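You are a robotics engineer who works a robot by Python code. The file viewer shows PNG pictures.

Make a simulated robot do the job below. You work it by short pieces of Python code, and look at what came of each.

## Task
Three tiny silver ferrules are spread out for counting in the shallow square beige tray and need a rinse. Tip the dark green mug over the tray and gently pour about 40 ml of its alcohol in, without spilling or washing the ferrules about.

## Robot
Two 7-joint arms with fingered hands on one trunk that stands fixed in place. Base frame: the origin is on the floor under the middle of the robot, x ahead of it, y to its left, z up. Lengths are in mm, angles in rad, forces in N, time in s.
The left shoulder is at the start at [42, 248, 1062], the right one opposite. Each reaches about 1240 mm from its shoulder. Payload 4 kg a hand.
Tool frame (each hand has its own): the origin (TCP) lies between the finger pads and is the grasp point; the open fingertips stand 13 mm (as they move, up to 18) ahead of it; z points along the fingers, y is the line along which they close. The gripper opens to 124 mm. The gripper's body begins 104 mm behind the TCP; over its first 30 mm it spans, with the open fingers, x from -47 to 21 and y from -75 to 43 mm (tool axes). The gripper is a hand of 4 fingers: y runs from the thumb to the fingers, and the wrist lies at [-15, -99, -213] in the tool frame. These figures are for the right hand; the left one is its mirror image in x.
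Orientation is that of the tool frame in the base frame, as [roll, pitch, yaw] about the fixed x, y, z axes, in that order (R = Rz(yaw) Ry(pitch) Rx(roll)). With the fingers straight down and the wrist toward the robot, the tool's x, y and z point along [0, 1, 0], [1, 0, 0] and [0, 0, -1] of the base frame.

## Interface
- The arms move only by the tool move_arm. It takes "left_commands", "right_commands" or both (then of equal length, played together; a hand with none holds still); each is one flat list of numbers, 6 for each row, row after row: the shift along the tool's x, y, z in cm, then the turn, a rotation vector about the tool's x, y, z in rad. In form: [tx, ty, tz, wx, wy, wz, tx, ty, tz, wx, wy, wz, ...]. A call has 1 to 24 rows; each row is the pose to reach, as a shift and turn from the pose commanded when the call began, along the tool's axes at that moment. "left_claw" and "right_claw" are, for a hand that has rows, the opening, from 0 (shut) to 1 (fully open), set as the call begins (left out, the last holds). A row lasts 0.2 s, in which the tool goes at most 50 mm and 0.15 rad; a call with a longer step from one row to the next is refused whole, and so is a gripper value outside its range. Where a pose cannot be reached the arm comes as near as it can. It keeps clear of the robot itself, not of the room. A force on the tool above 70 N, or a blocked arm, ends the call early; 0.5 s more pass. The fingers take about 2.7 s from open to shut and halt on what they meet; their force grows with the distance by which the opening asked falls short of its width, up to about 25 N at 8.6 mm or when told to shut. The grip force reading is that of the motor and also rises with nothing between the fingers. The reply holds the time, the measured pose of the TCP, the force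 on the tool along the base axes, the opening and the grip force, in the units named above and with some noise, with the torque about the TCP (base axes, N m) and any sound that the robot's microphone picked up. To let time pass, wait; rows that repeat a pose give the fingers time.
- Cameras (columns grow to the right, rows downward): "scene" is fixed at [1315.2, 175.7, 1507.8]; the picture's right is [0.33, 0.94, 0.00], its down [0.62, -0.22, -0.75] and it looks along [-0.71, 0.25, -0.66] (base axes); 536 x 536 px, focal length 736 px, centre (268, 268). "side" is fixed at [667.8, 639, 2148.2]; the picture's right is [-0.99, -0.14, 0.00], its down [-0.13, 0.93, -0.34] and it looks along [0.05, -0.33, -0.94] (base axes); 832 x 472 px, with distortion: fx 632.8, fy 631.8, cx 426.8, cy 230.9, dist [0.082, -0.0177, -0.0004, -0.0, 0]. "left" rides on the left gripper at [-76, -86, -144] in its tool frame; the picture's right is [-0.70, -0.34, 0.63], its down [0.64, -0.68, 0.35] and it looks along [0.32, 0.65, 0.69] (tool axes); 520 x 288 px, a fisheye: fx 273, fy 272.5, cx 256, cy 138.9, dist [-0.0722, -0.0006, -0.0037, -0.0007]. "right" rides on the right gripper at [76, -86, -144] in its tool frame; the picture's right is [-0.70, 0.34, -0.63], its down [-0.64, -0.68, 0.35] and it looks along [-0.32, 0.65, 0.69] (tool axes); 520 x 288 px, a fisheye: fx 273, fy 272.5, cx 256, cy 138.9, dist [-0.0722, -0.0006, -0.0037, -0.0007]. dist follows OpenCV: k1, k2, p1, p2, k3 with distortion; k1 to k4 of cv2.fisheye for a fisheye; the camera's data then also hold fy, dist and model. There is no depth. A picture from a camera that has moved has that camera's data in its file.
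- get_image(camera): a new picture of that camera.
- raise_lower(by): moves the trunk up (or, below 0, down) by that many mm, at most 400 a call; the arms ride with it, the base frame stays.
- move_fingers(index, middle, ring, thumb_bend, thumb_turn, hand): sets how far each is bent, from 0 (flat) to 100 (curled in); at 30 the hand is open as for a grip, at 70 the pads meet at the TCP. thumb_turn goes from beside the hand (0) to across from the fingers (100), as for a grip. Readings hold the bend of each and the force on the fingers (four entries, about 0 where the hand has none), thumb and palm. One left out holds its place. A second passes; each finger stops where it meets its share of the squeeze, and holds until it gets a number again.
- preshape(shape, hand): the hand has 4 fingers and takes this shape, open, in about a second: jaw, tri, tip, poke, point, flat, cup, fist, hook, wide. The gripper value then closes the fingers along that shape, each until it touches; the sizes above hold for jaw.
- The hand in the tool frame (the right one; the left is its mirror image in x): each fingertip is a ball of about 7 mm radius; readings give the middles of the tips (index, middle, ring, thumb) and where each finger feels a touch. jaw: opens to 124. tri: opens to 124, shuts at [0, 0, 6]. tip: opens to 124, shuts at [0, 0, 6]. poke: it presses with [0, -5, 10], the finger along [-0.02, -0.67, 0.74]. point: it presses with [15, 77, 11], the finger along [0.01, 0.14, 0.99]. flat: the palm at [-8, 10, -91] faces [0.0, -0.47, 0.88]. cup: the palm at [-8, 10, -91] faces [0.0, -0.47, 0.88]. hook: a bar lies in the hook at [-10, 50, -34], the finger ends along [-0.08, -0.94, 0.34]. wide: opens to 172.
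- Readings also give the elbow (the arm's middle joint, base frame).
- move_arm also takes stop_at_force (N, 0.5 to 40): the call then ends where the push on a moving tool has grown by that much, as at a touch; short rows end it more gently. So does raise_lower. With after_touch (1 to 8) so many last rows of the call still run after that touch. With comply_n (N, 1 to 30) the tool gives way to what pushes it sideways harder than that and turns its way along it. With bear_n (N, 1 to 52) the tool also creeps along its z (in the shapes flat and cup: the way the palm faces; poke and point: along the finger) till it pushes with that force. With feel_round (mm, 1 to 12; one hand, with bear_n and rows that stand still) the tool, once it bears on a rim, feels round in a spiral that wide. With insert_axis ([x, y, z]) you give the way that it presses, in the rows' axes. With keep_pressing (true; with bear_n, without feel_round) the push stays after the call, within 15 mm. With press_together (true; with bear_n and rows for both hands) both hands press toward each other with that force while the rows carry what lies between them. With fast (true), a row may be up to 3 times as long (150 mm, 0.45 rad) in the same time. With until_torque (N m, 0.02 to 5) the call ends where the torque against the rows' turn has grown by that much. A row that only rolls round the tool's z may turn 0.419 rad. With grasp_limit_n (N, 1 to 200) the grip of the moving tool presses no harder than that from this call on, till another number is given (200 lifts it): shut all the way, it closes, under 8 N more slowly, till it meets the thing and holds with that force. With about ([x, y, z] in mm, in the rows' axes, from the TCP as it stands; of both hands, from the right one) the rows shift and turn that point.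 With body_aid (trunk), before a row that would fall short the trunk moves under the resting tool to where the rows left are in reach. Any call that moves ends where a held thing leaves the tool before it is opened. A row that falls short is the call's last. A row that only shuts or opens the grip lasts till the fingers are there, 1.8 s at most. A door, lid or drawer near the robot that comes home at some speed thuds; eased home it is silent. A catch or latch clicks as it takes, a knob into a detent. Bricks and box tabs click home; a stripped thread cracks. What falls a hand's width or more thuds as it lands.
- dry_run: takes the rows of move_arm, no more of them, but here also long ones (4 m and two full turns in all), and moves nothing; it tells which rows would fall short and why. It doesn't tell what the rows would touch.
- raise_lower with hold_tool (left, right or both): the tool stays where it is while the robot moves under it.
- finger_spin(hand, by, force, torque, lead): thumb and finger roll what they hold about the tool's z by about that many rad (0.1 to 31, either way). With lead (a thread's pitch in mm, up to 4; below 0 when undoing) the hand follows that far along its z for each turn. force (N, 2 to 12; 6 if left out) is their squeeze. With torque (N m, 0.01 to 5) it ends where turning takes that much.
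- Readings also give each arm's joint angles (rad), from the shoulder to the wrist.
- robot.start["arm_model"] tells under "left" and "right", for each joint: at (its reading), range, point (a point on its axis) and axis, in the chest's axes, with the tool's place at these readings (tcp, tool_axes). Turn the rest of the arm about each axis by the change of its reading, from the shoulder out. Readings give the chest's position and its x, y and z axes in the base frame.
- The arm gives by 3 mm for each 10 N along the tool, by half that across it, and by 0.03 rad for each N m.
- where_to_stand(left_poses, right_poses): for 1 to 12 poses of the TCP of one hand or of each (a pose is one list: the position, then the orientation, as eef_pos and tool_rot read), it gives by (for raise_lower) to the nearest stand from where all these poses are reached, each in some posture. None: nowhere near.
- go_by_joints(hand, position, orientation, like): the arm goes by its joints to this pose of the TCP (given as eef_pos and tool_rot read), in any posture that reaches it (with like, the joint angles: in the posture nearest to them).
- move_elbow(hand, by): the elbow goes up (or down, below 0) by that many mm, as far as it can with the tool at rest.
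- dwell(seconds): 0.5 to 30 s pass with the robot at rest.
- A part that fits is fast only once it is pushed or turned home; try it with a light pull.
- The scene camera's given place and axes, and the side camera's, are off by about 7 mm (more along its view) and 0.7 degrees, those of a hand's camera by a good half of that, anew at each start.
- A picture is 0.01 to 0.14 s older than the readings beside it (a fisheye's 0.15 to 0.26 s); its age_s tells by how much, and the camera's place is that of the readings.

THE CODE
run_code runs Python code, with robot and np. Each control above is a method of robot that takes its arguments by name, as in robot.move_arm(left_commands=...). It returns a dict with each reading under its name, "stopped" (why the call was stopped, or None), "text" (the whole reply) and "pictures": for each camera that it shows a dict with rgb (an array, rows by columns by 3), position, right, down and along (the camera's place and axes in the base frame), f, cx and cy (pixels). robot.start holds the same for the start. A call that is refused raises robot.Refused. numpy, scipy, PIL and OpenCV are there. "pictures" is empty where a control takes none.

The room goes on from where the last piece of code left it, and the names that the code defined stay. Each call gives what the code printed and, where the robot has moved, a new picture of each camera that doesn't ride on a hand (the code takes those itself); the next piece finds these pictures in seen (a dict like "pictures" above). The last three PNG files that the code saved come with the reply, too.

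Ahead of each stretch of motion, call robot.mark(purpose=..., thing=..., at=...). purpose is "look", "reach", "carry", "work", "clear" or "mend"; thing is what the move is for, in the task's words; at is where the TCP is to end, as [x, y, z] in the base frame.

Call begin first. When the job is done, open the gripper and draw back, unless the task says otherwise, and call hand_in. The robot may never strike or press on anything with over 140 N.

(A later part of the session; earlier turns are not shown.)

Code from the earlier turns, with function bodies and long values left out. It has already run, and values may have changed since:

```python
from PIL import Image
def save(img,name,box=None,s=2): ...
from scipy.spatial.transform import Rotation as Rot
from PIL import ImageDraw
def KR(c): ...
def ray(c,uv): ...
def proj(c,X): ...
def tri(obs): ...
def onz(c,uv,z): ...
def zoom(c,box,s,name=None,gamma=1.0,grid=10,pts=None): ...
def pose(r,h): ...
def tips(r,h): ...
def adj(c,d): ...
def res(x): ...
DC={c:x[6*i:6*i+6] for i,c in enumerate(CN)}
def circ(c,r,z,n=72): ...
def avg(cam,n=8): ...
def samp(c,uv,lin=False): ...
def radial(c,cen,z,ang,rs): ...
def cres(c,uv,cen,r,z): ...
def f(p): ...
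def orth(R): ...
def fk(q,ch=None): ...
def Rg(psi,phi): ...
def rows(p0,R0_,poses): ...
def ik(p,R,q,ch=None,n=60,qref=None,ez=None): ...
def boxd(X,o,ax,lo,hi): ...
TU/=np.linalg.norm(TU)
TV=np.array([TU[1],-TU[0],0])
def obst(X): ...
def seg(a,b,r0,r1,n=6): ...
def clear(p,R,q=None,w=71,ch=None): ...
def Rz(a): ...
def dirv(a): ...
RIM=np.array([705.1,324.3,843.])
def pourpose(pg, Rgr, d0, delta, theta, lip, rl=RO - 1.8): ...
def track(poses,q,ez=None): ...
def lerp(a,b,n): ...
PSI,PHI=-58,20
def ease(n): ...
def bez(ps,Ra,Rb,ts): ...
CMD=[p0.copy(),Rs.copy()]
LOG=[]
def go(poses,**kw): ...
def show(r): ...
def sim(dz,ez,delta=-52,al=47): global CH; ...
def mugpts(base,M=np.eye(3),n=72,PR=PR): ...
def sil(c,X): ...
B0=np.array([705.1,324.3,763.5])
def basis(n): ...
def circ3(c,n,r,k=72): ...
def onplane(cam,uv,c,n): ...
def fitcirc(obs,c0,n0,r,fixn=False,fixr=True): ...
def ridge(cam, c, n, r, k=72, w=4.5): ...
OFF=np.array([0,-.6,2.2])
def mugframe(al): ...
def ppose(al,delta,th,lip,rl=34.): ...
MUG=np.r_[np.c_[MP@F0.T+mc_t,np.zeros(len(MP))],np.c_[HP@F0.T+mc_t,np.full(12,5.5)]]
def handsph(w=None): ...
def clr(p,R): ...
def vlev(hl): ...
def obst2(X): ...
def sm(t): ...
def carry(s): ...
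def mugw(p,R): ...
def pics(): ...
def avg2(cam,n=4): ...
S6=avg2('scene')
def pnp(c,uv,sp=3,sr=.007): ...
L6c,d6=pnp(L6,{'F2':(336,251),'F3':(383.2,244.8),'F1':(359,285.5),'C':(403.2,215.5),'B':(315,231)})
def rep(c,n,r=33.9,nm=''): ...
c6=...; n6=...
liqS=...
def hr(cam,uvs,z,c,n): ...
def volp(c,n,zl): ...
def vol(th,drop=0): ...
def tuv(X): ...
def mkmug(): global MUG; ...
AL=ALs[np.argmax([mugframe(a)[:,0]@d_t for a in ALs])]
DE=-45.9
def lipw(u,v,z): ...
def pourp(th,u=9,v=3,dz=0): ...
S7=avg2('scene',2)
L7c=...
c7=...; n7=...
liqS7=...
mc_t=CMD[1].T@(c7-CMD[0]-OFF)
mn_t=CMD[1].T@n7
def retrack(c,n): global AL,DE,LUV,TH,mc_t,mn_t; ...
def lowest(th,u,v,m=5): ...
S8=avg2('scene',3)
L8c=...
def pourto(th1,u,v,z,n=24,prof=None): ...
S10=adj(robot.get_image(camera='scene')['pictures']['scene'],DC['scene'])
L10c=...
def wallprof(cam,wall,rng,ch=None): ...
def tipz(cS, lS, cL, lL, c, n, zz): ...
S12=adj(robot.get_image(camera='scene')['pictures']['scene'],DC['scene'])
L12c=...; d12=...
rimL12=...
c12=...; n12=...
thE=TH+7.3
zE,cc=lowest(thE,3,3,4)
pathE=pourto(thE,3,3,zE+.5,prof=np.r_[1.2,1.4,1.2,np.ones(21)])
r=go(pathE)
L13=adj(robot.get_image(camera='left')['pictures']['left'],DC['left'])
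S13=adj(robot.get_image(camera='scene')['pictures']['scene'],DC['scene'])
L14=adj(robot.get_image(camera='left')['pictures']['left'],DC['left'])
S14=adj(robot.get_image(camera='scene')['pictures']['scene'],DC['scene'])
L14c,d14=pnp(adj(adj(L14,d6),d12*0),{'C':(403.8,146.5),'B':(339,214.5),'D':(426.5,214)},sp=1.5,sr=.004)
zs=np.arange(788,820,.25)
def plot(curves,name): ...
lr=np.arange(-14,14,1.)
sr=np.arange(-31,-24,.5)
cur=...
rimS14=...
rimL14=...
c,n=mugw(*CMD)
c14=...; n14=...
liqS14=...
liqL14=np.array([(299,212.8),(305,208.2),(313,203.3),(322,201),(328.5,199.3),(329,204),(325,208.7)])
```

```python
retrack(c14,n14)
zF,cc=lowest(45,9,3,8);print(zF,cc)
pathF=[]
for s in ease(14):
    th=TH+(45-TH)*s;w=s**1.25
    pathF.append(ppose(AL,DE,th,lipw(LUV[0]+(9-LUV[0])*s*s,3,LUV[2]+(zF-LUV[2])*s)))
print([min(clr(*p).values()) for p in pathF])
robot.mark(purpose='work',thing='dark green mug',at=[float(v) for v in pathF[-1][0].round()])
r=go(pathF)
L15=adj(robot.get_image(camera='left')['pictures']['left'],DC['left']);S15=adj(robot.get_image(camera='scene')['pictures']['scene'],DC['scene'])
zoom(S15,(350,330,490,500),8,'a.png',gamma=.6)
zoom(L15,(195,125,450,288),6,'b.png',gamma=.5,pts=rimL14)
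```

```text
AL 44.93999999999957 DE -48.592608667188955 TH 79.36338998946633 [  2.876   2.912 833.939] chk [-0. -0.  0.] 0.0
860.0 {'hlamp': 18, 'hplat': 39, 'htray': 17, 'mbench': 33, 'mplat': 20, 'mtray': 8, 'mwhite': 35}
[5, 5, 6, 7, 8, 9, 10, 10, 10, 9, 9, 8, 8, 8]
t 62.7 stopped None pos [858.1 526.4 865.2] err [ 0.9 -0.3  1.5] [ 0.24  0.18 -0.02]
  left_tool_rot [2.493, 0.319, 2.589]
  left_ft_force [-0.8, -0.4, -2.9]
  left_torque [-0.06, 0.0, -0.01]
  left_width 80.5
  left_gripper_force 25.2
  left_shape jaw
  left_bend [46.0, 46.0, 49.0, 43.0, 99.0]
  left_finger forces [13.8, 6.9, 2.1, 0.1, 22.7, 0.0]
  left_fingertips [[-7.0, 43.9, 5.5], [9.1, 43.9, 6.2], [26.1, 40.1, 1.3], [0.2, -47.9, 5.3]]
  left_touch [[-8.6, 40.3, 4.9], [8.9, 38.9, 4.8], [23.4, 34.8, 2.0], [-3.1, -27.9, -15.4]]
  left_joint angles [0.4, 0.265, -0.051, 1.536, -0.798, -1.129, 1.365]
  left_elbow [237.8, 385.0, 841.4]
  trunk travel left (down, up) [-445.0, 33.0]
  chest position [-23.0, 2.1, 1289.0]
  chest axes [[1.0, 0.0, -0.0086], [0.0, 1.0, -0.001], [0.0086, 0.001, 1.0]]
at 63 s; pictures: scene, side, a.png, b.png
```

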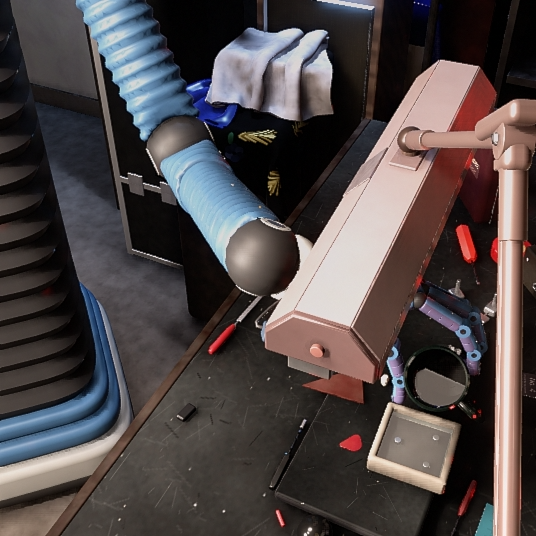

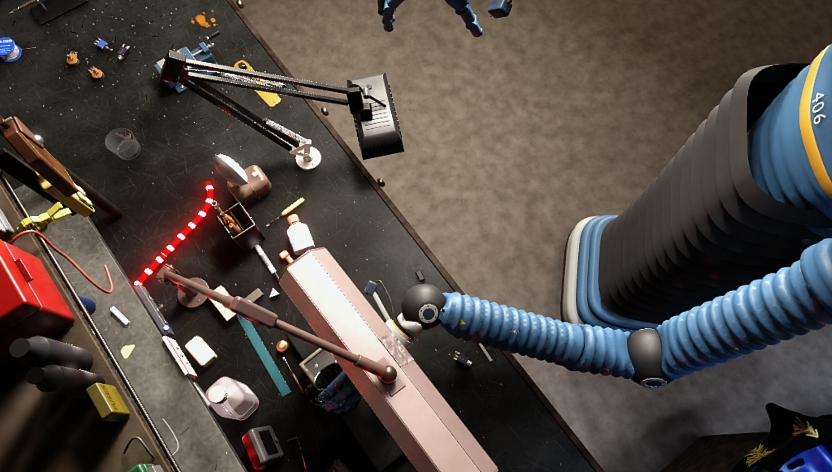

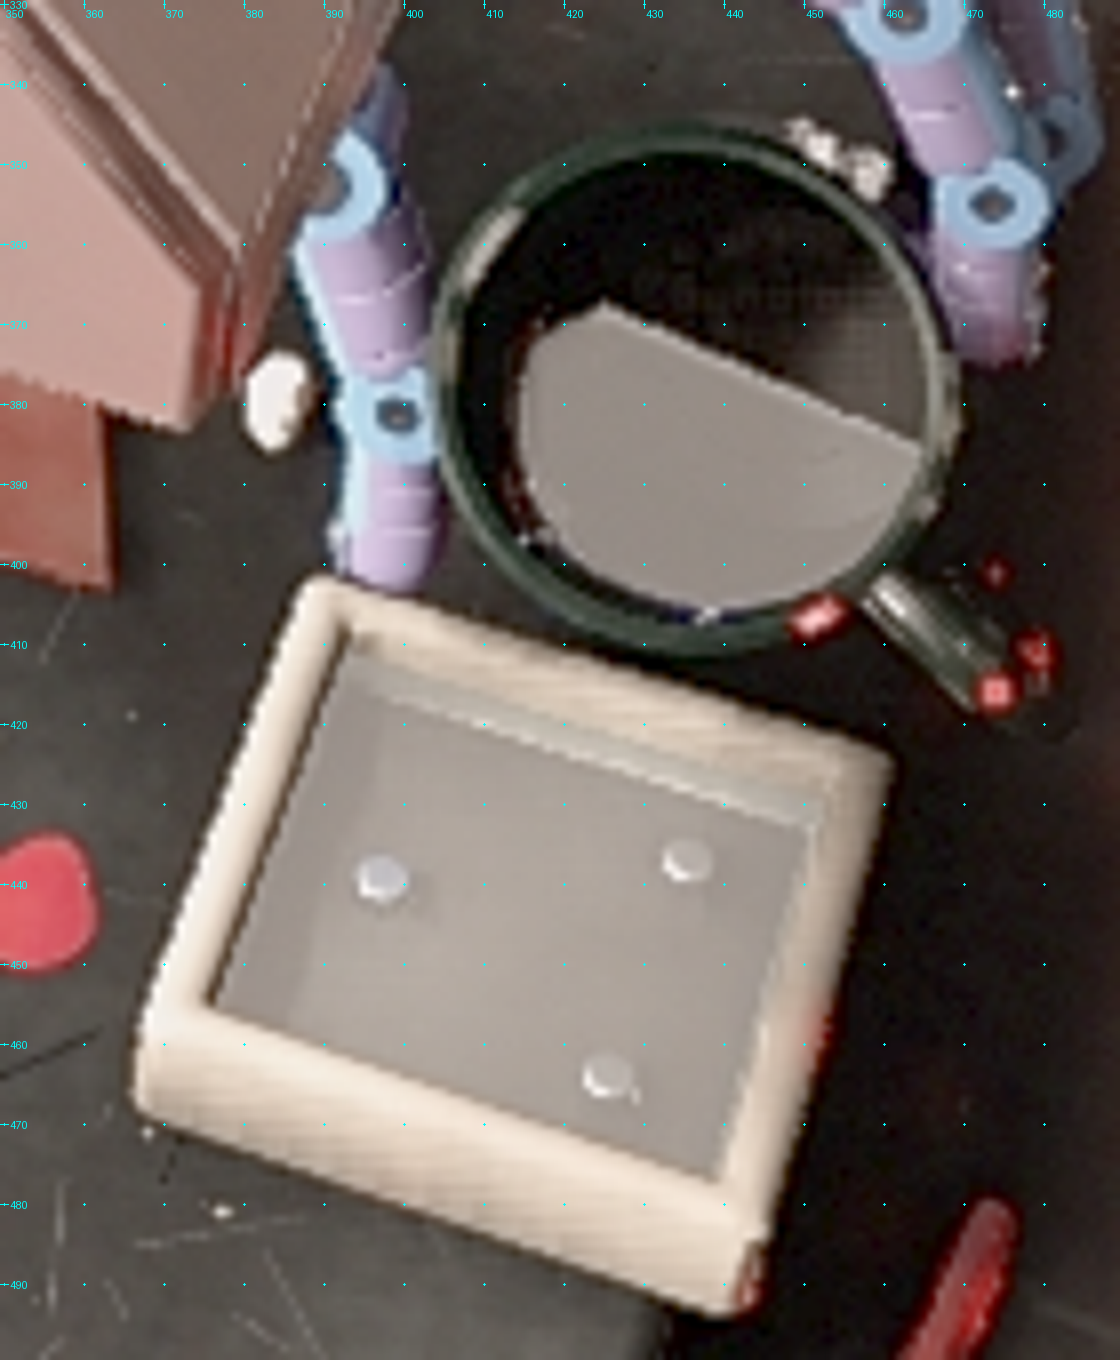

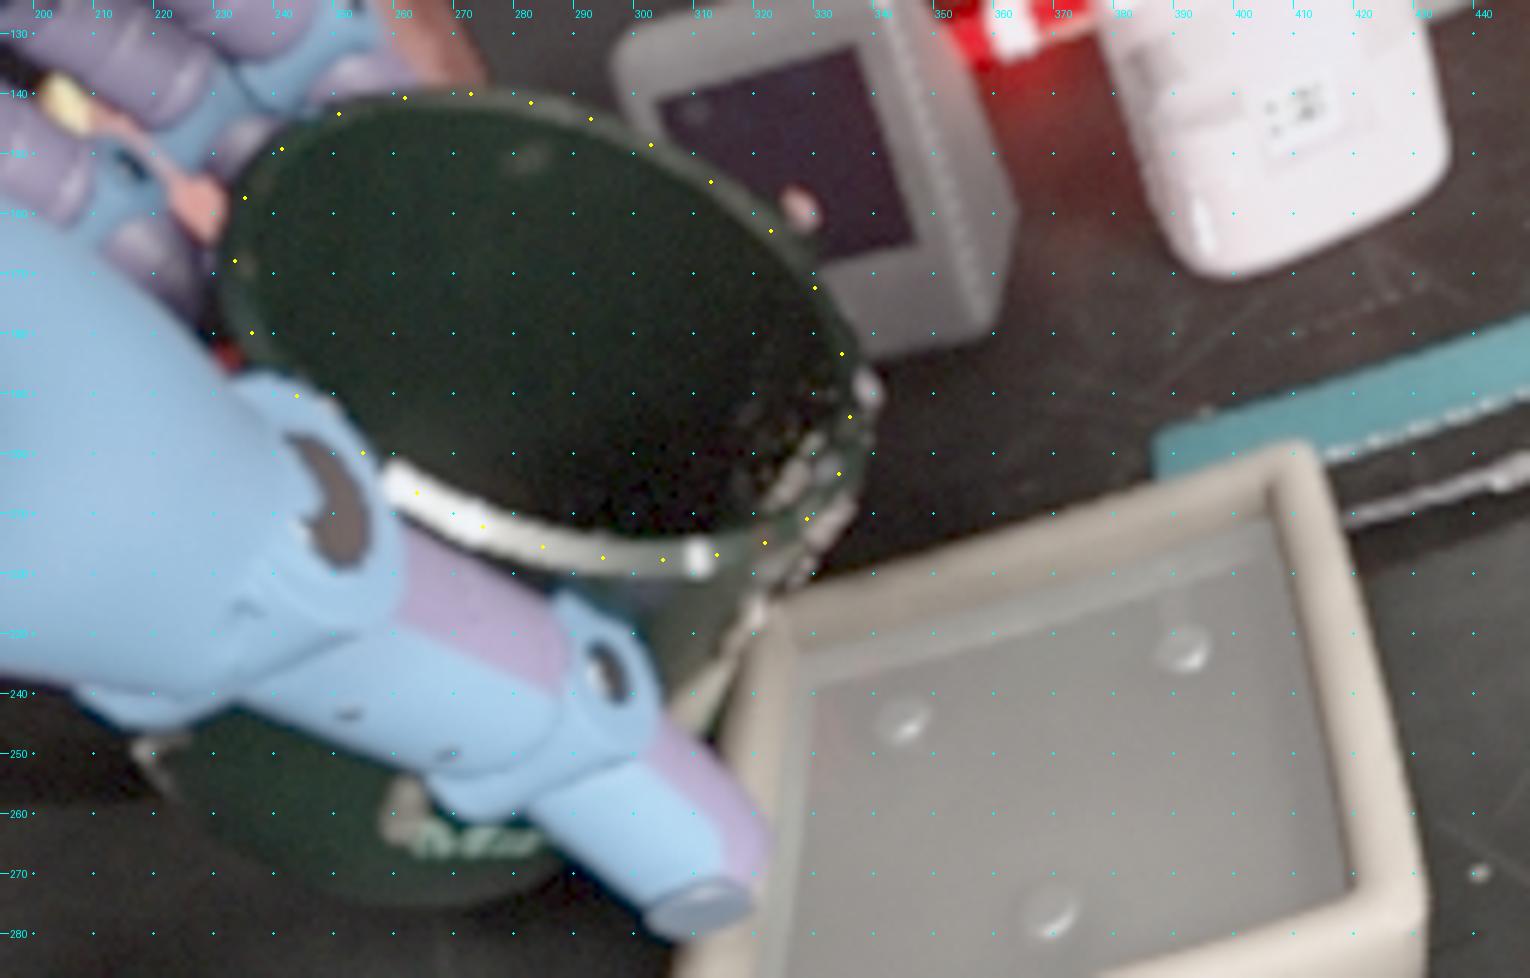

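```python
S16=avg2('scene',2);L16=avg2('left',2)
L16c,d16=pnp(adj(L16,d6),{'C':(409.5,201),'B':(323.5,226),'D':(426,276)},sp=1.5,sr=.004)
cur=[];lr=np.arange(-14,14,1.)
for nm,cam,col in (('L6 dry',L6c,'green'),('L7 dry',L7c,'blue'),('L16',L16c,'red')):
    v=wallprof(cam,'v',lr);cur+=[(nm,v.mean(1),col),(nm+' R-B',(v[:,0]-v[:,2])*2,col)]
sr=np.arange(-24,20,1.)
for nm,cam,col in (('S6 dry',S6,'black'),('S16',S16,'orange')):
    v=wallprof(cam,'u',sr);cur+=[(nm,v.mean(1),col),(nm+' R-B',(v[:,0]-v[:,2])*2,col)]
plot(cur,'a.png')
zoom(S16,(395,338,485,420),15,'b.png',gamma=.5,grid=5)
zoom(L16,(225,130,350,232),12,'c.png',gamma=.4,grid=5)
```

```text
cam shift [-0.08  -0.411  0.416] rot deg [-0.016  0.003  0.072] [ 0.4  0.3 -1.3  0.5  0.7 -0.6 -0.1 -0.2 -0.3  0.2  0.2  0.1]
at 63 s; pictures: a.png, b.png, c.png
```

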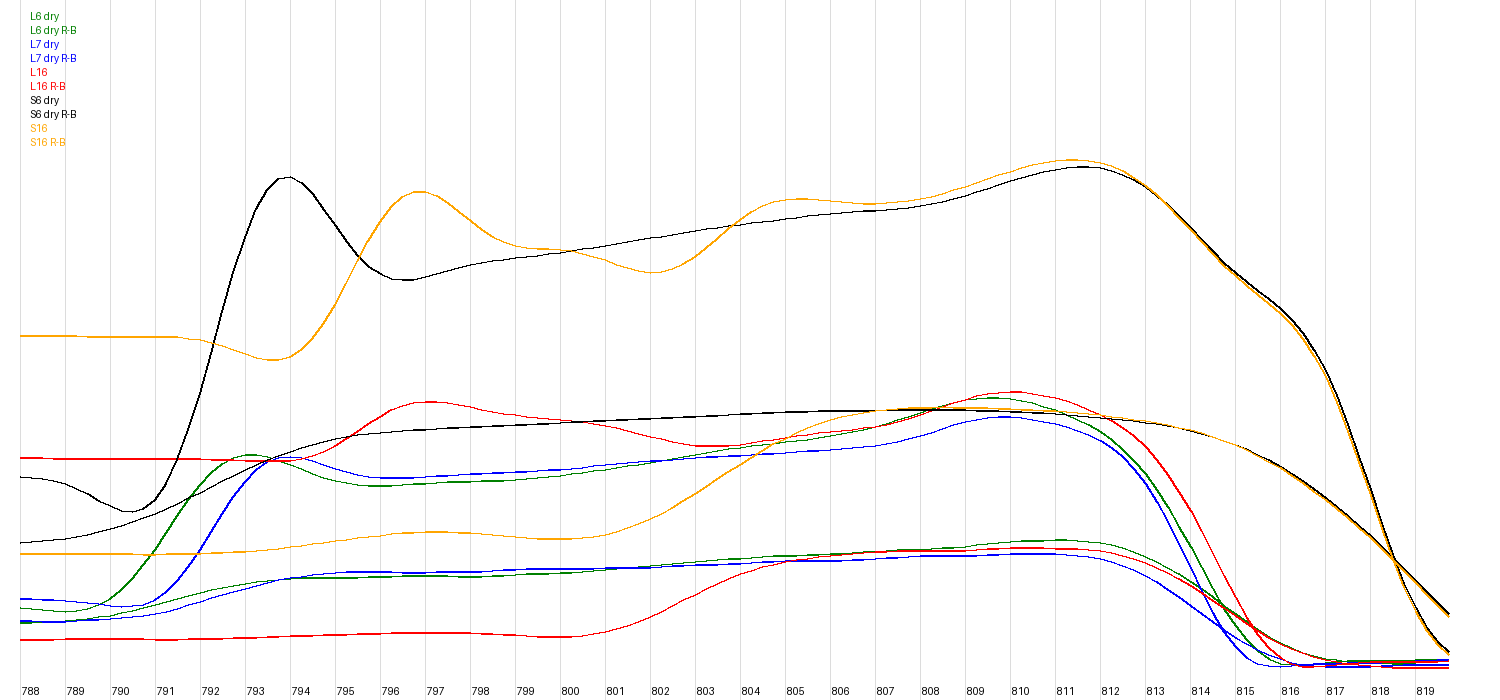

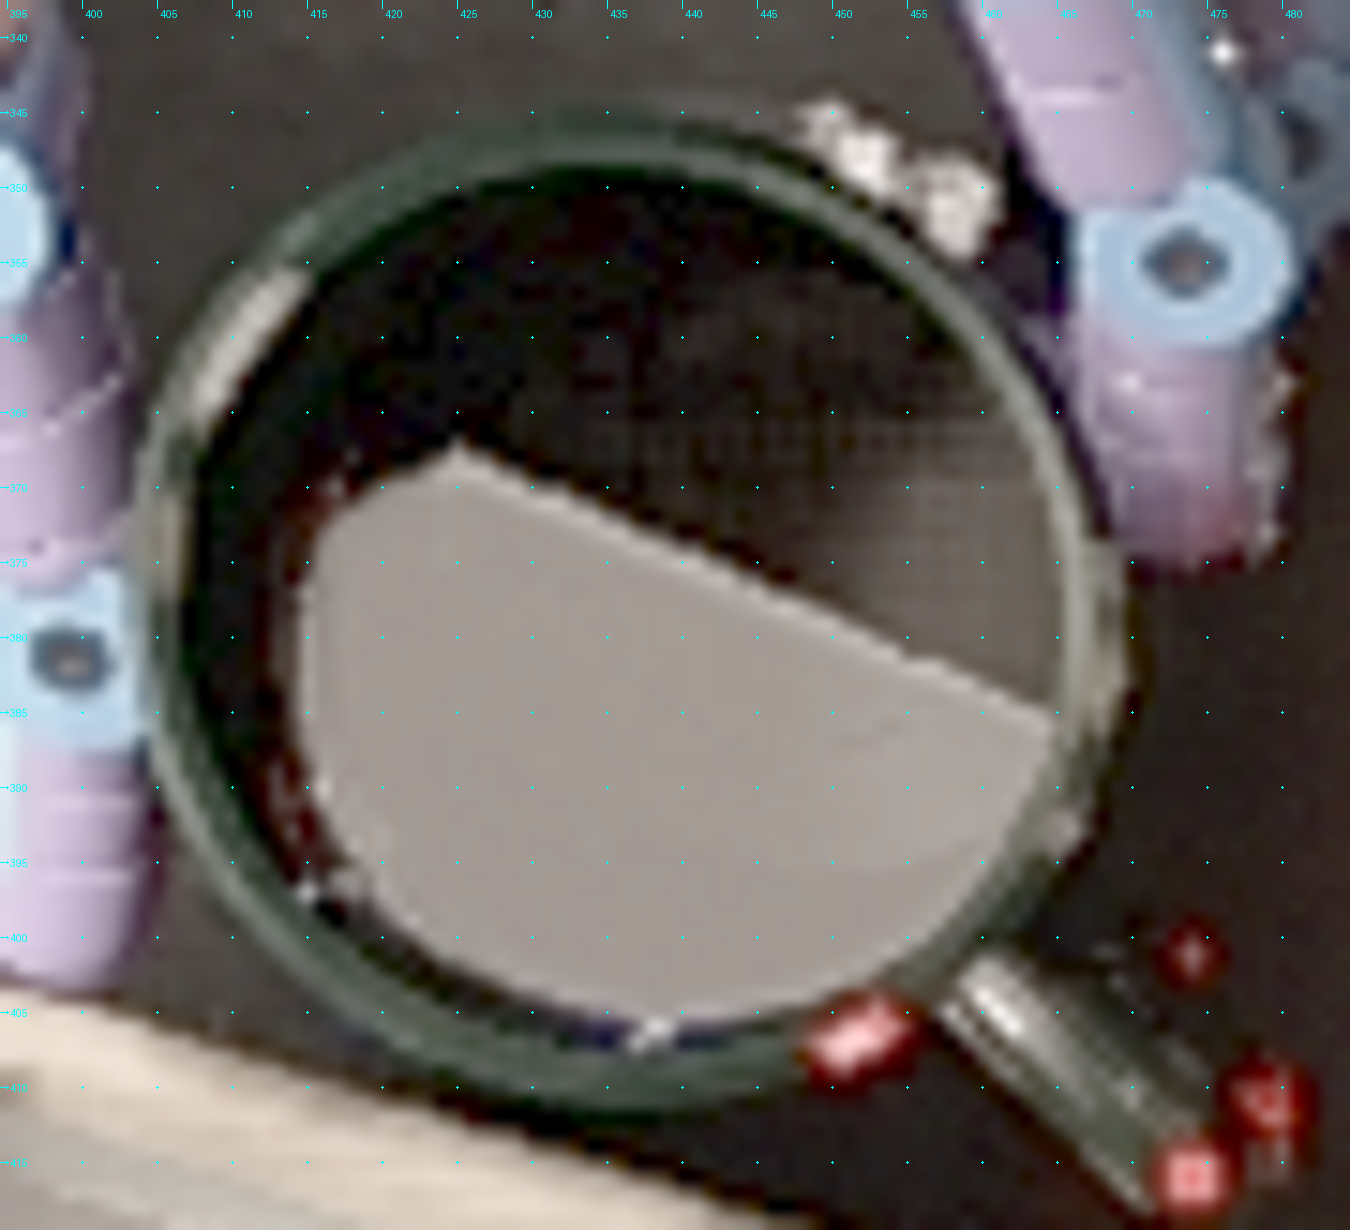

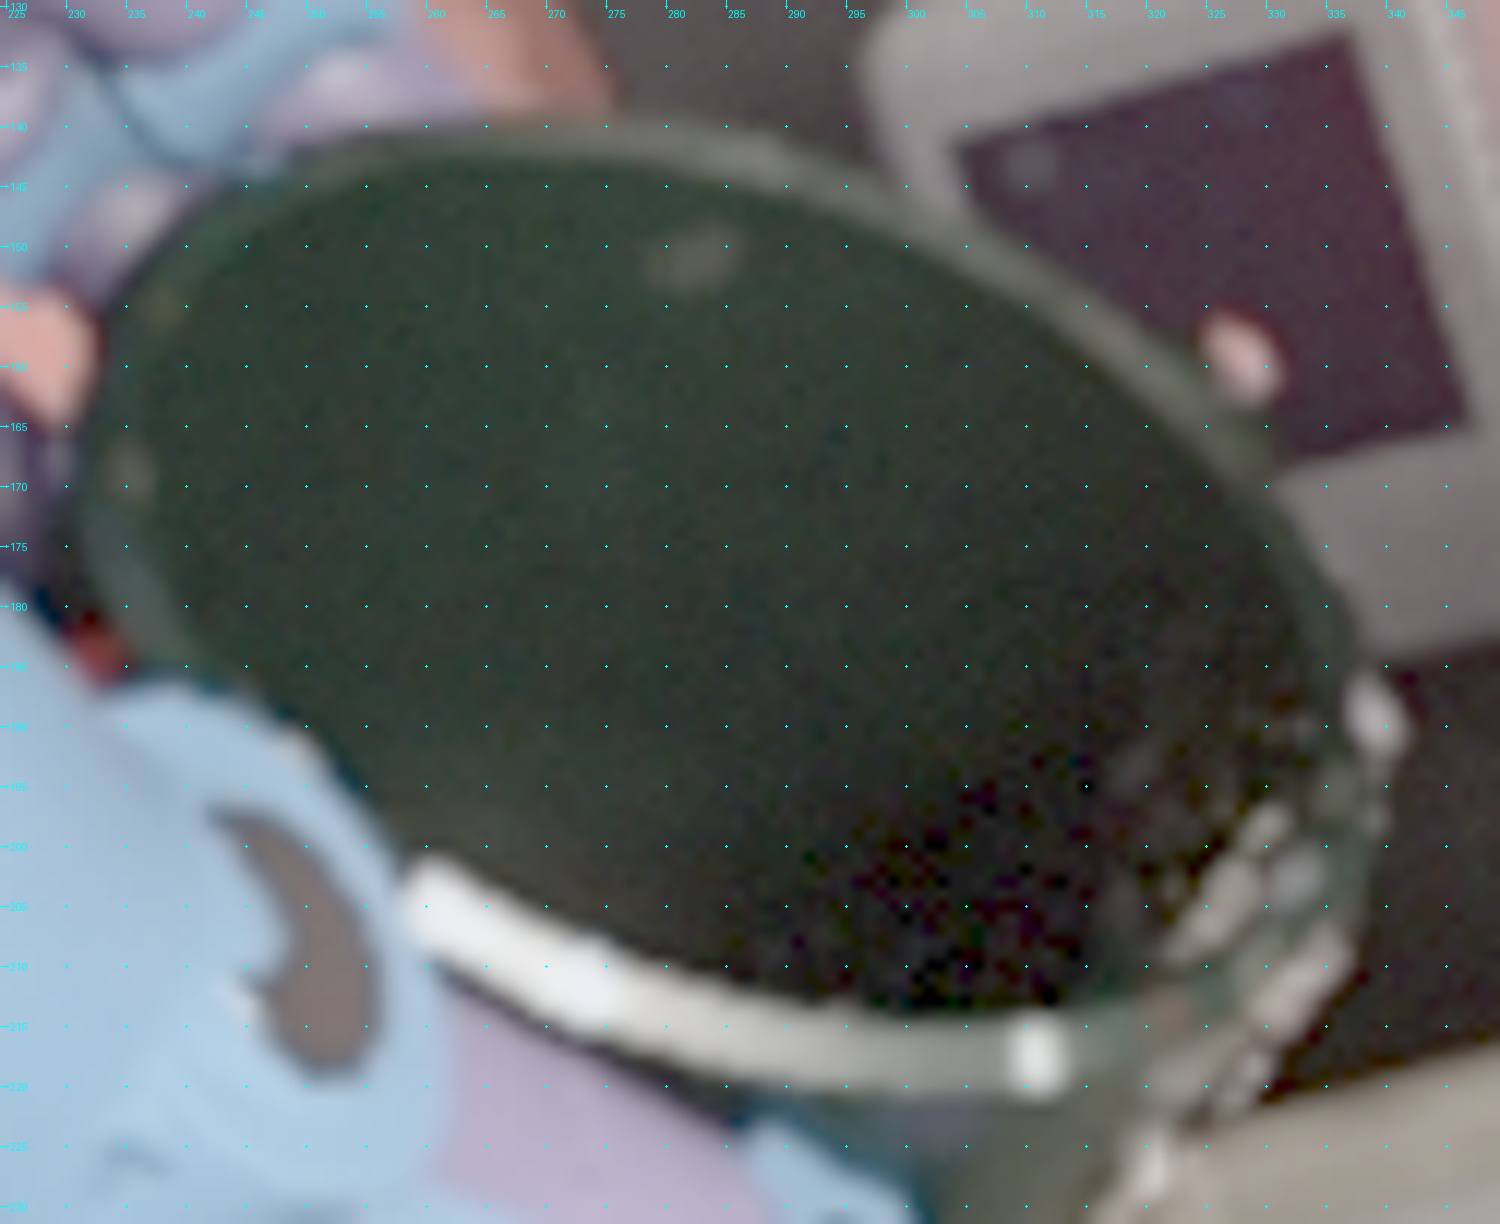

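```python
rimS16=np.array([(434,347.3),(425,348.5),(416,353),(410,360),(406.3,368),(405,377),(405.8,386),(408.7,394),(414,401.3),(421,406.5),(430,409.3),(438,409.5),(446,408),(454,404.5),(461,398.5),(465.5,390.5),(467.5,382),(467,373),(464,365),(459,358),(452,352.3),(444,348.7)])
rimL16=np.array([(262,141),(273,140.6),(283,141.8),(293,144.7),(303,149),(313,155),(323,163),(330.5,172.5),(335,183.5),(336.7,194),(334.7,203.5),(329,211),(322,215),(314,217),(305,217.7),(295,217.3),(285,215.5),(275,212.3),(264,206.4),(255,199.5),(244,190),(236.7,180),(233.8,168),(235.5,157.5),(241.5,149.3),(251,143.5)])
c,n=mugw(*CMD);rep(c,n,nm='model')
for nm,obs in (('L',[(L16c,rimL16,0)]),('SL',[(S16,rimS16,0),(L16c,rimL16,0)])):
    c16,n16,rr,sd=fitcirc(obs,c,n,33.85);rep(c16,n16,nm=nm);print(rr,sd)
edge=np.array([(427,368),(436,372.3),(446,377),(456,381.5),(463,384.7)])
ring=np.array([(420,369.3),(415.5,373),(414.3,380),(415.5,390),(420,397.5),(428,403),(438,405.7),(447,405),(456,401)])
for z in (825,827,829,831): print(z,round(volp(c16,n16,z),1),hr(S16,edge,z,c16,n16).round(1).tolist(),hr(S16,ring,z,c16,n16).round(1).tolist())
print('before')
for z in (844,845,846): print(z,round(volp(c6,n6,z),1),hr(S6,liqS[-4:],z,c6,n6).round(1).tolist())
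for z in (840,841): print(z,round(volp(c7,n7,z),1),hr(S7,liqS7[-3:],z,c7,n7).round(1).tolist())
print('-v floor edge',tuv([onz(S6,p,792) for p in((385,437),(388,428))]))
```

```text
model c [869.  519.5 884. ] tilt 45.0 dir -48.6 lip uvz [  9.1   3.  860.1]
L c [871.1 519.  882.4] tilt 46.3 dir -49.2 lip uvz [  7.7   3.8 857.9]
33.85 0.41191210678811113
SL c [870.6 517.8 883.3] tilt 46.3 dir -48.5 lip uvz [  7.4   2.9 858.8]
33.85 0.5202299017586343
825 9.4 [[-6.2, 24.4], [-5.3, 12.6], [-4.4, 0.5], [-3.7, 13.1], [-3.2, 21.9]] [[-1.8, 31.2], [4.1, 34.8], [12.0, 35.0], [21.9, 35.3], [27.8, 34.9], [30.0, 33.6], [28.7, 32.7], [24.4, 31.8], [16.7, 30.4]]
827 12.8 [[-3.5, 24.1], [-2.6, 12.2], [-1.7, 0.7], [-1.1, 13.4], [-0.5, 22.2]] [[0.8, 30.8], [6.7, 34.3], [14.7, 34.5], [24.5, 34.8], [30.3, 34.5], [32.6, 33.3], [31.3, 32.4], [27.0, 31.7], [19.3, 30.4]]
829 16.7 [[-0.9, 23.7], [0.0, 11.9], [0.9, 1.0], [1.6, 13.6], [2.1, 22.4]] [[3.5, 30.4], [9.4, 33.9], [17.3, 34.0], [27.1, 34.4], [32.9, 34.0], [35.2, 33.0], [33.9, 32.2], [29.6, 31.5], [21.9, 30.4]]
831 21.1 [[1.8, 23.4], [2.7, 11.6], [3.6, 1.3], [4.3, 13.9], [4.8, 22.6]] [[6.2, 30.0], [12.0, 33.4], [19.9, 33.6], [29.7, 33.9], [35.5, 33.6], [37.8, 32.6], [36.4, 32.0], [32.1, 31.4], [24.5, 30.4]]
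before
844 62.9 [[3.1, 24.9], [3.6, 19.9], [3.5, 21.4], [3.5, 26.1]]
845 66.9 [[4.5, 24.8], [4.9, 19.9], [4.9, 21.5], [4.8, 26.2]]
846 70.9 [[5.8, 24.8], [6.3, 19.9], [6.3, 21.6], [6.2, 26.3]]
840 65.4 [[4.2, 21.0], [4.6, 12.7], [5.1, 12.1]]
841 69.5 [[5.5, 21.0], [5.9, 12.9], [6.5, 12.4]]
-v floor edge [[  3.3 -34.2 792. ]
 [ 17.  -34.5 792. ]]
at 63 s; pictures: none, as the robot has not moved
```

```python
retrack(c16,n16);print(mc_t,mn_t)
F=mugframe(AL);d0=PSI-AL
def upright(xy,zb,d0=d0):
    R=Rz(d0)@mugframe(AL).T;return np.array([xy[0],xy[1],zb+79.8])-R@mc_t-OFF,R
home=upright((705.1,324.3),763.5);hov=upright((705.1,324.3),775.5)
print(home[0],np.degrees(np.arcsin(-home[1][2,2])),np.degrees(np.arctan2(home[1][1,2],home[1][0,2])))
pc=CMD[0].copy();TH0,DE0=TH,DE
def back(s):
    Q=np.array([pc,pc-115*TV+25*TU+[0,0,8],hov[0]+[0,8,62],hov[0]])
    while len(Q)>1:Q=Q[:-1]*(1-s)+Q[1:]*s
    W=Rz(DE0+(d0-DE0)*sm((s-.03)/.9))@Rot.from_euler('y',TH0*(1-sm(s/.8)),degrees=True).as_matrix()
    return Q[0],W@F.T
t=np.linspace(0,1,25)[1:];pathG=[back(s) for s in .15*t+.85*sm(t)]
q=np.array(LOG[-1]['left_joint angles']);prev=tuple(CMD);mx=0;mn={}
for p,R in pathG:
    mx=max(mx,Rot.from_matrix(R@prev[1].T).magnitude());prev=(p,R);q,e=ik(p,R,q);c=clear(p,R,q)
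    for k,v in list(clr(p,R).items())+[('fl',c['fl']),('fb',c['fb'])]: mn[k]=min(mn.get(k,99),v)
print(mx,mn,q)
print(robot.dry_run(left_commands=rows(*CMD,pathG))['text'])
assert mx<.15 and mn['hlamp']>=15 and mn['mtray']>=7 and mn['mwhite']>=8 and mn['fb']>20
robot.mark(purpose='carry',thing='dark green mug',at=[float(v) for v in home[0].round()])
r=go(pathG)
L17,S17,D17=pics()
c,n=mugw(*CMD)
zoom(S17,(175,290,295,420),9,'a.png',gamma=.5,pts=np.r_[proj(S17,circ3(c,n,33.9,36)),sil(S17,CMD[0]+OFF+MUG[:-12,:3]@CMD[1].T)])
zoom(L17,(195,125,360,288),7,'b.png',gamma=.5,pts=rimL16)
zoom(D17,(385,255,500,370),9,'c.png',gamma=.6,pts=proj(D17,circ3(c,n,33.9,36)))
```

```text
AL 44.879999999999576 DE -48.48654064761499 TH 46.257360244427254 [  7.285   2.905 858.689] chk [-0.  0.  0.] 0.0
[-20.398   6.817  -9.183] [-0.875  0.095 -0.474]
[700.27  323.831 818.244] 28.289530169831714 -55.28202357429093
0.12757949970459068 {'hlamp': 20, 'hplat': 39, 'htray': 17, 'mbench': 1, 'mplat': 20, 'mtray': 8, 'mwhite': 10, 'fl': 60, 'fb': 58, 'hwhite': 42, 'hbench': 29} [-0.002  0.672 -0.177  1.874  0.569 -0.454  1.28 ]
every row is in reach
left fingertips at the last pose, as now bent (base frame): [[742.0, 339.0, 840.0], [739.0, 346.0, 826.0], [730.0, 355.0, 813.0], [662.0, 294.0, 825.0]]
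t 68.0 stopped None pos [700.6 322.9 833.1] err [ 0.3 -0.9  2.9] [-0.14 -0.23 -0.21]
  left_tool_rot [2.938, 1.07, 1.943]
  left_ft_force [-0.8, -0.6, -2.8]
  left_torque [0.03, 0.03, 0.01]
  left_width 80.9
  left_gripper_force 25.5
  left_shape jaw
  left_bend [46.0, 46.0, 49.0, 43.0, 99.0]
  left_finger forces [14.2, 6.6, 2.1, 0.1, 21.7, 0.0]
  left_fingertips [[-7.8, 44.1, 5.5], [9.9, 44.0, 5.3], [24.4, 40.1, 1.2], [0.7, -46.2, 6.3]]
  left_touch [[-7.7, 40.0, 5.0], [9.8, 38.8, 5.5], [23.9, 34.4, 2.3], [-3.3, -26.2, -14.0]]
  left_joint angles [-0.005, 0.67, -0.175, 1.89, 0.555, -0.459, 1.288]
  left_elbow [40.7, 564.9, 878.0]
  trunk travel left (down, up) [-445.0, 33.0]
  chest position [-23.5, 3.2, 1288.2]
  chest axes [[1.0, 0.0, -0.0075], [0.0, 1.0, -0.002], [0.0075, 0.002, 1.0]]
at 68 s; pictures: scene, side, a.png, b.png, c.png
```

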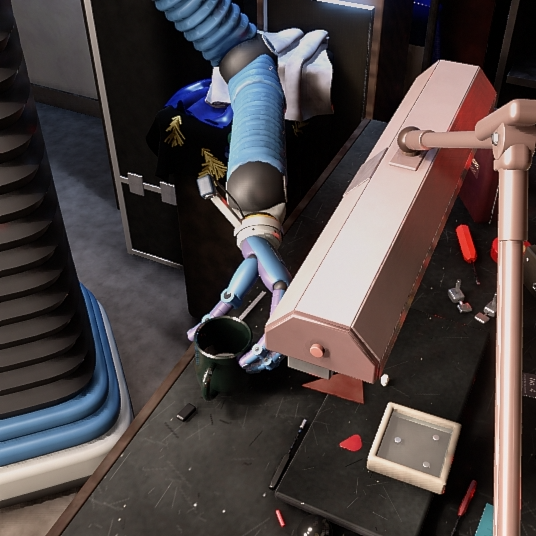

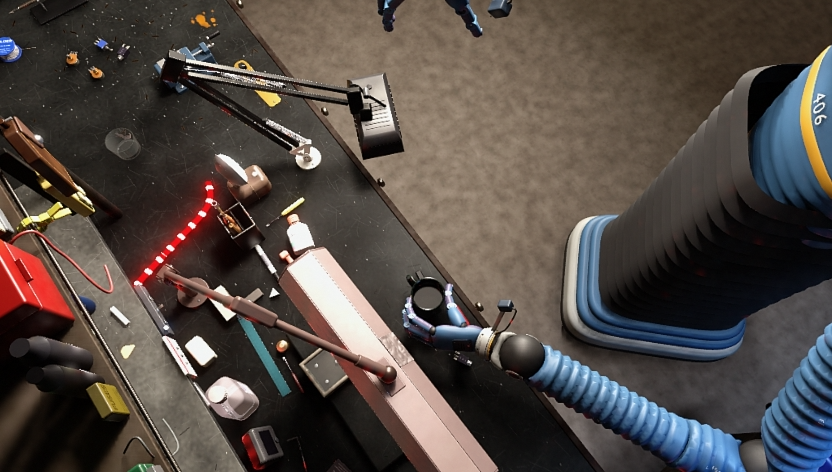

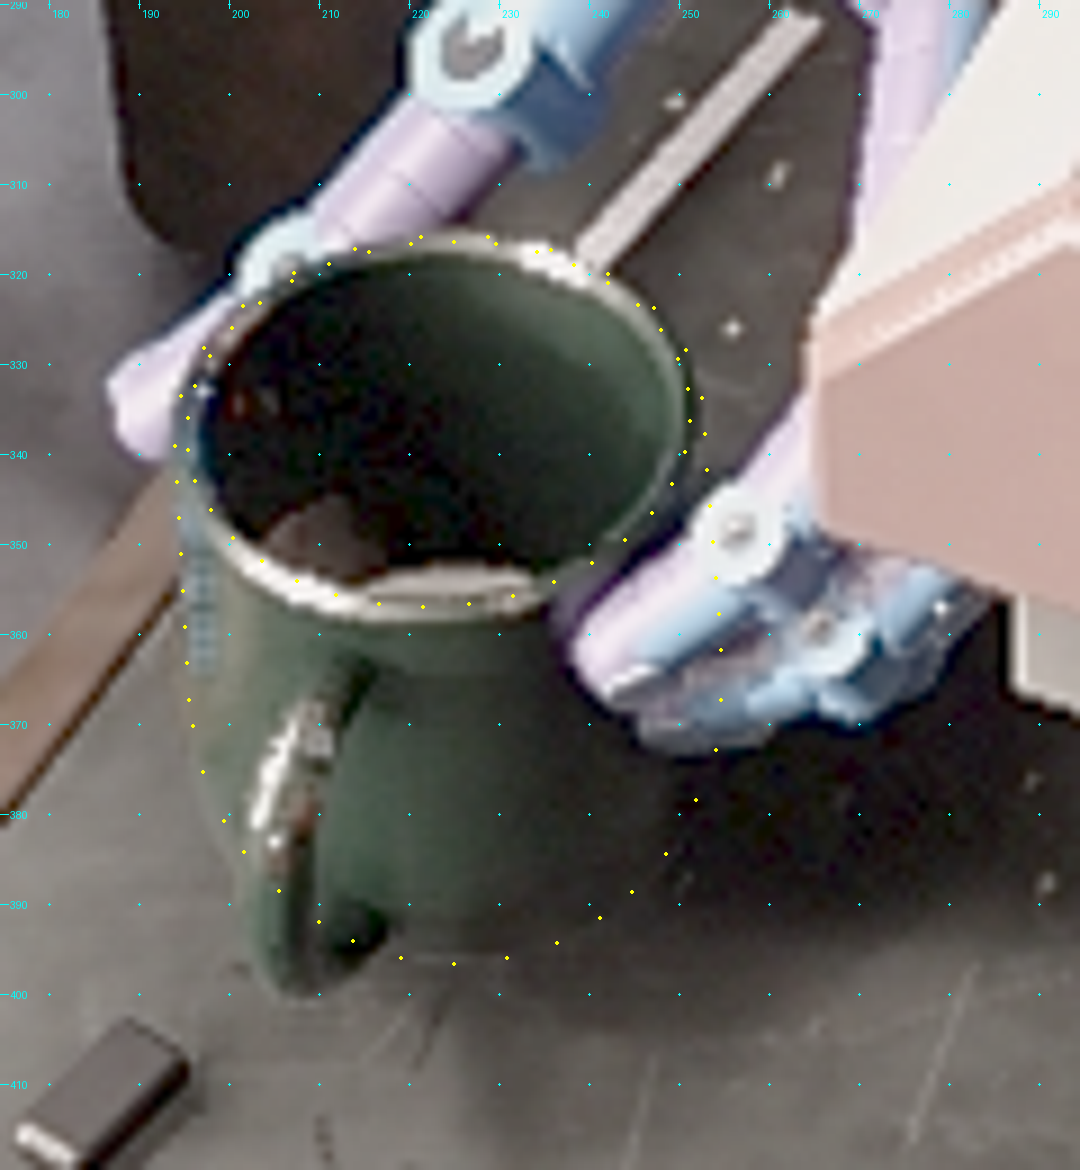

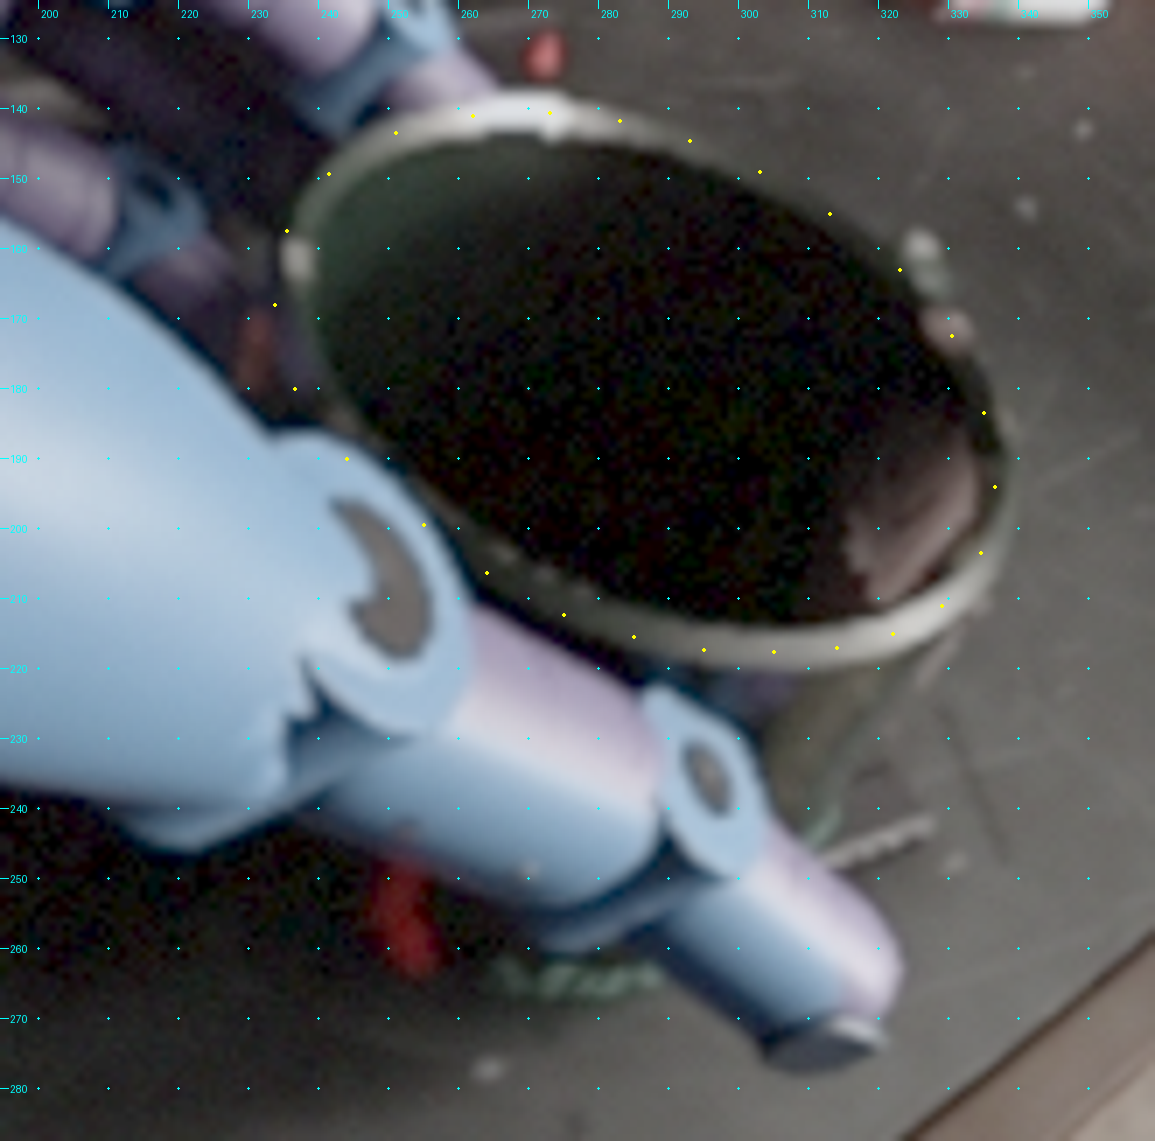

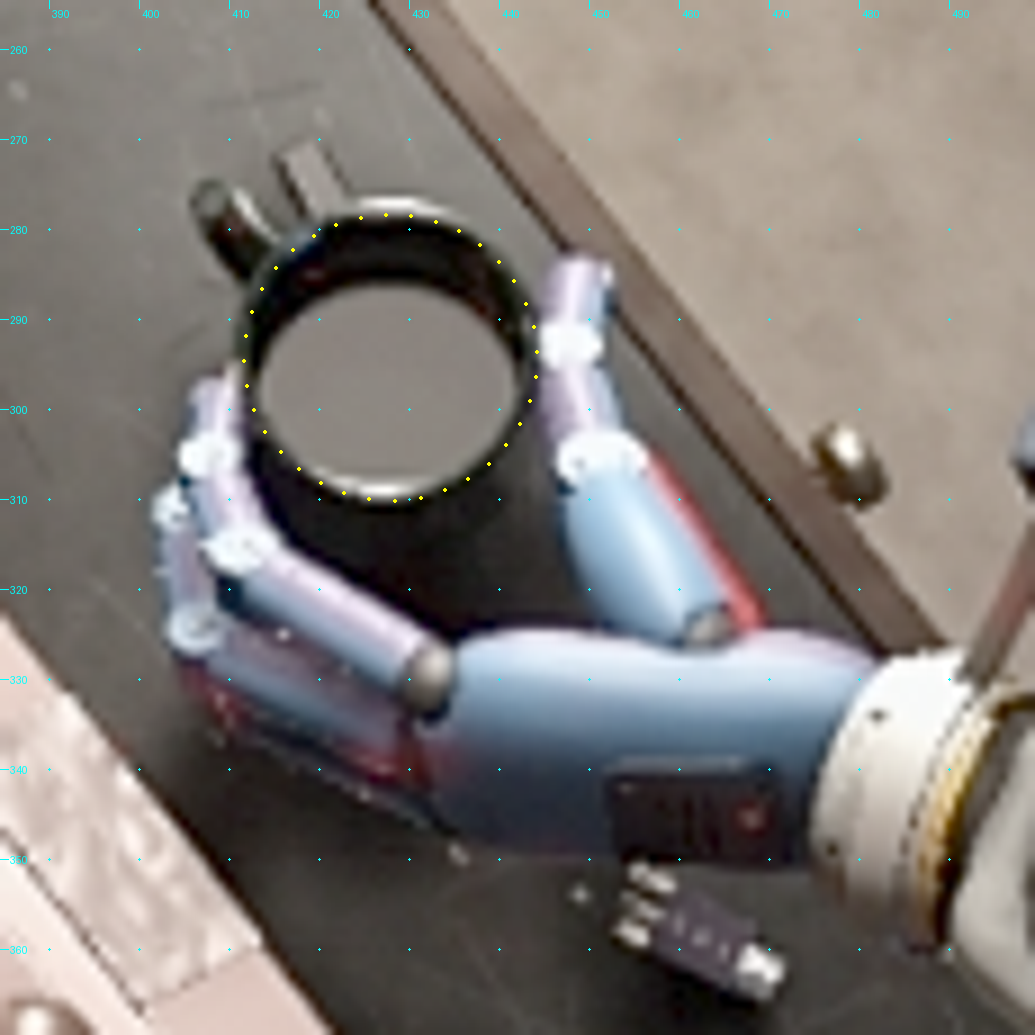

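```python
robot.mark(purpose='carry',thing='dark green mug',at=[float(v) for v in home[0].round()])
p,R=CMD[0].copy(),CMD[1].copy()
r=go([(p-[0,0,d],R) for d in (4,8,10.5,12.5,14,15.5,17)],stop_at_force=3)
print(r['text'][:200])
S18=adj(robot.get_image(camera='scene')['pictures']['scene'],DC['scene'])
zoom(S18,(175,295,295,420),9,'a.png',gamma=.5,pts=np.r_[proj(S18,circ(RIM,33.9,843,36)),sil(S18,mugpts(B0))])
```

```text
t 70.2 stopped stopped in row 7 (left hand): the force on the tool changed by as much as was asked; the commanded pose now lies on the row's line, as far along as the tool got pos [699.9 323.4 817.9] err [0. 0. 0.] [0. 0. 0.]
  left_tool_rot [2.939, 1.068, 1.944]
  left_ft_force [0.5, 0.0, -2.6]
  left_torque [0.01, -0.02, -0.02]
  left_width 80.9
  left_gripper_force 25.4
  left_shape jaw
  left_bend [46.0, 46.0, 49.0, 43.0, 99.0]
  left_finger forces [14.2, 6.6, 2.0, 0.0, 21.6, 0.0]
  left_fingertips [[-7.8, 44.1, 5.5], [8.8, 43.9, 6.2], [24.4, 40.1, 1.2], [0.7, -46.2, 6.3]]
  left_touch [[-8.4, 39.7, 5.1], [9.0, 38.4, 5.3], [23.9, 34.5, 2.1], [-4.0, -26.8, -13.6]]
  left_joint angles [-0.01, 0.665, -0.182, 1.869, 0.557, -0.433, 1.278]
  left_elbow [39.8, 562.1, 874.0]
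  trunk travel left (down, up) [-445.0, 33.0]
  chest position [-23.6, 3.1, 1288.2]
  chest axes [[1.0, 0.0, -0.0074], [0.0, 1.0, -0.0019], [0.0074, 0.0019, 1.0]]
t: 70.2
left_eef_pos: [699.9, 323.4, 817.9]
left_tool_rot: [2.939, 1.068, 1.944]
left_ft_force: [0.5, 0.0, -2.6]
left_torque: [0.01, -0.02, -0.02]
left_width: 80.9
left_gripper_force: 25.4
left_shape:
at 70 s; pictures: scene, side, a.png
```

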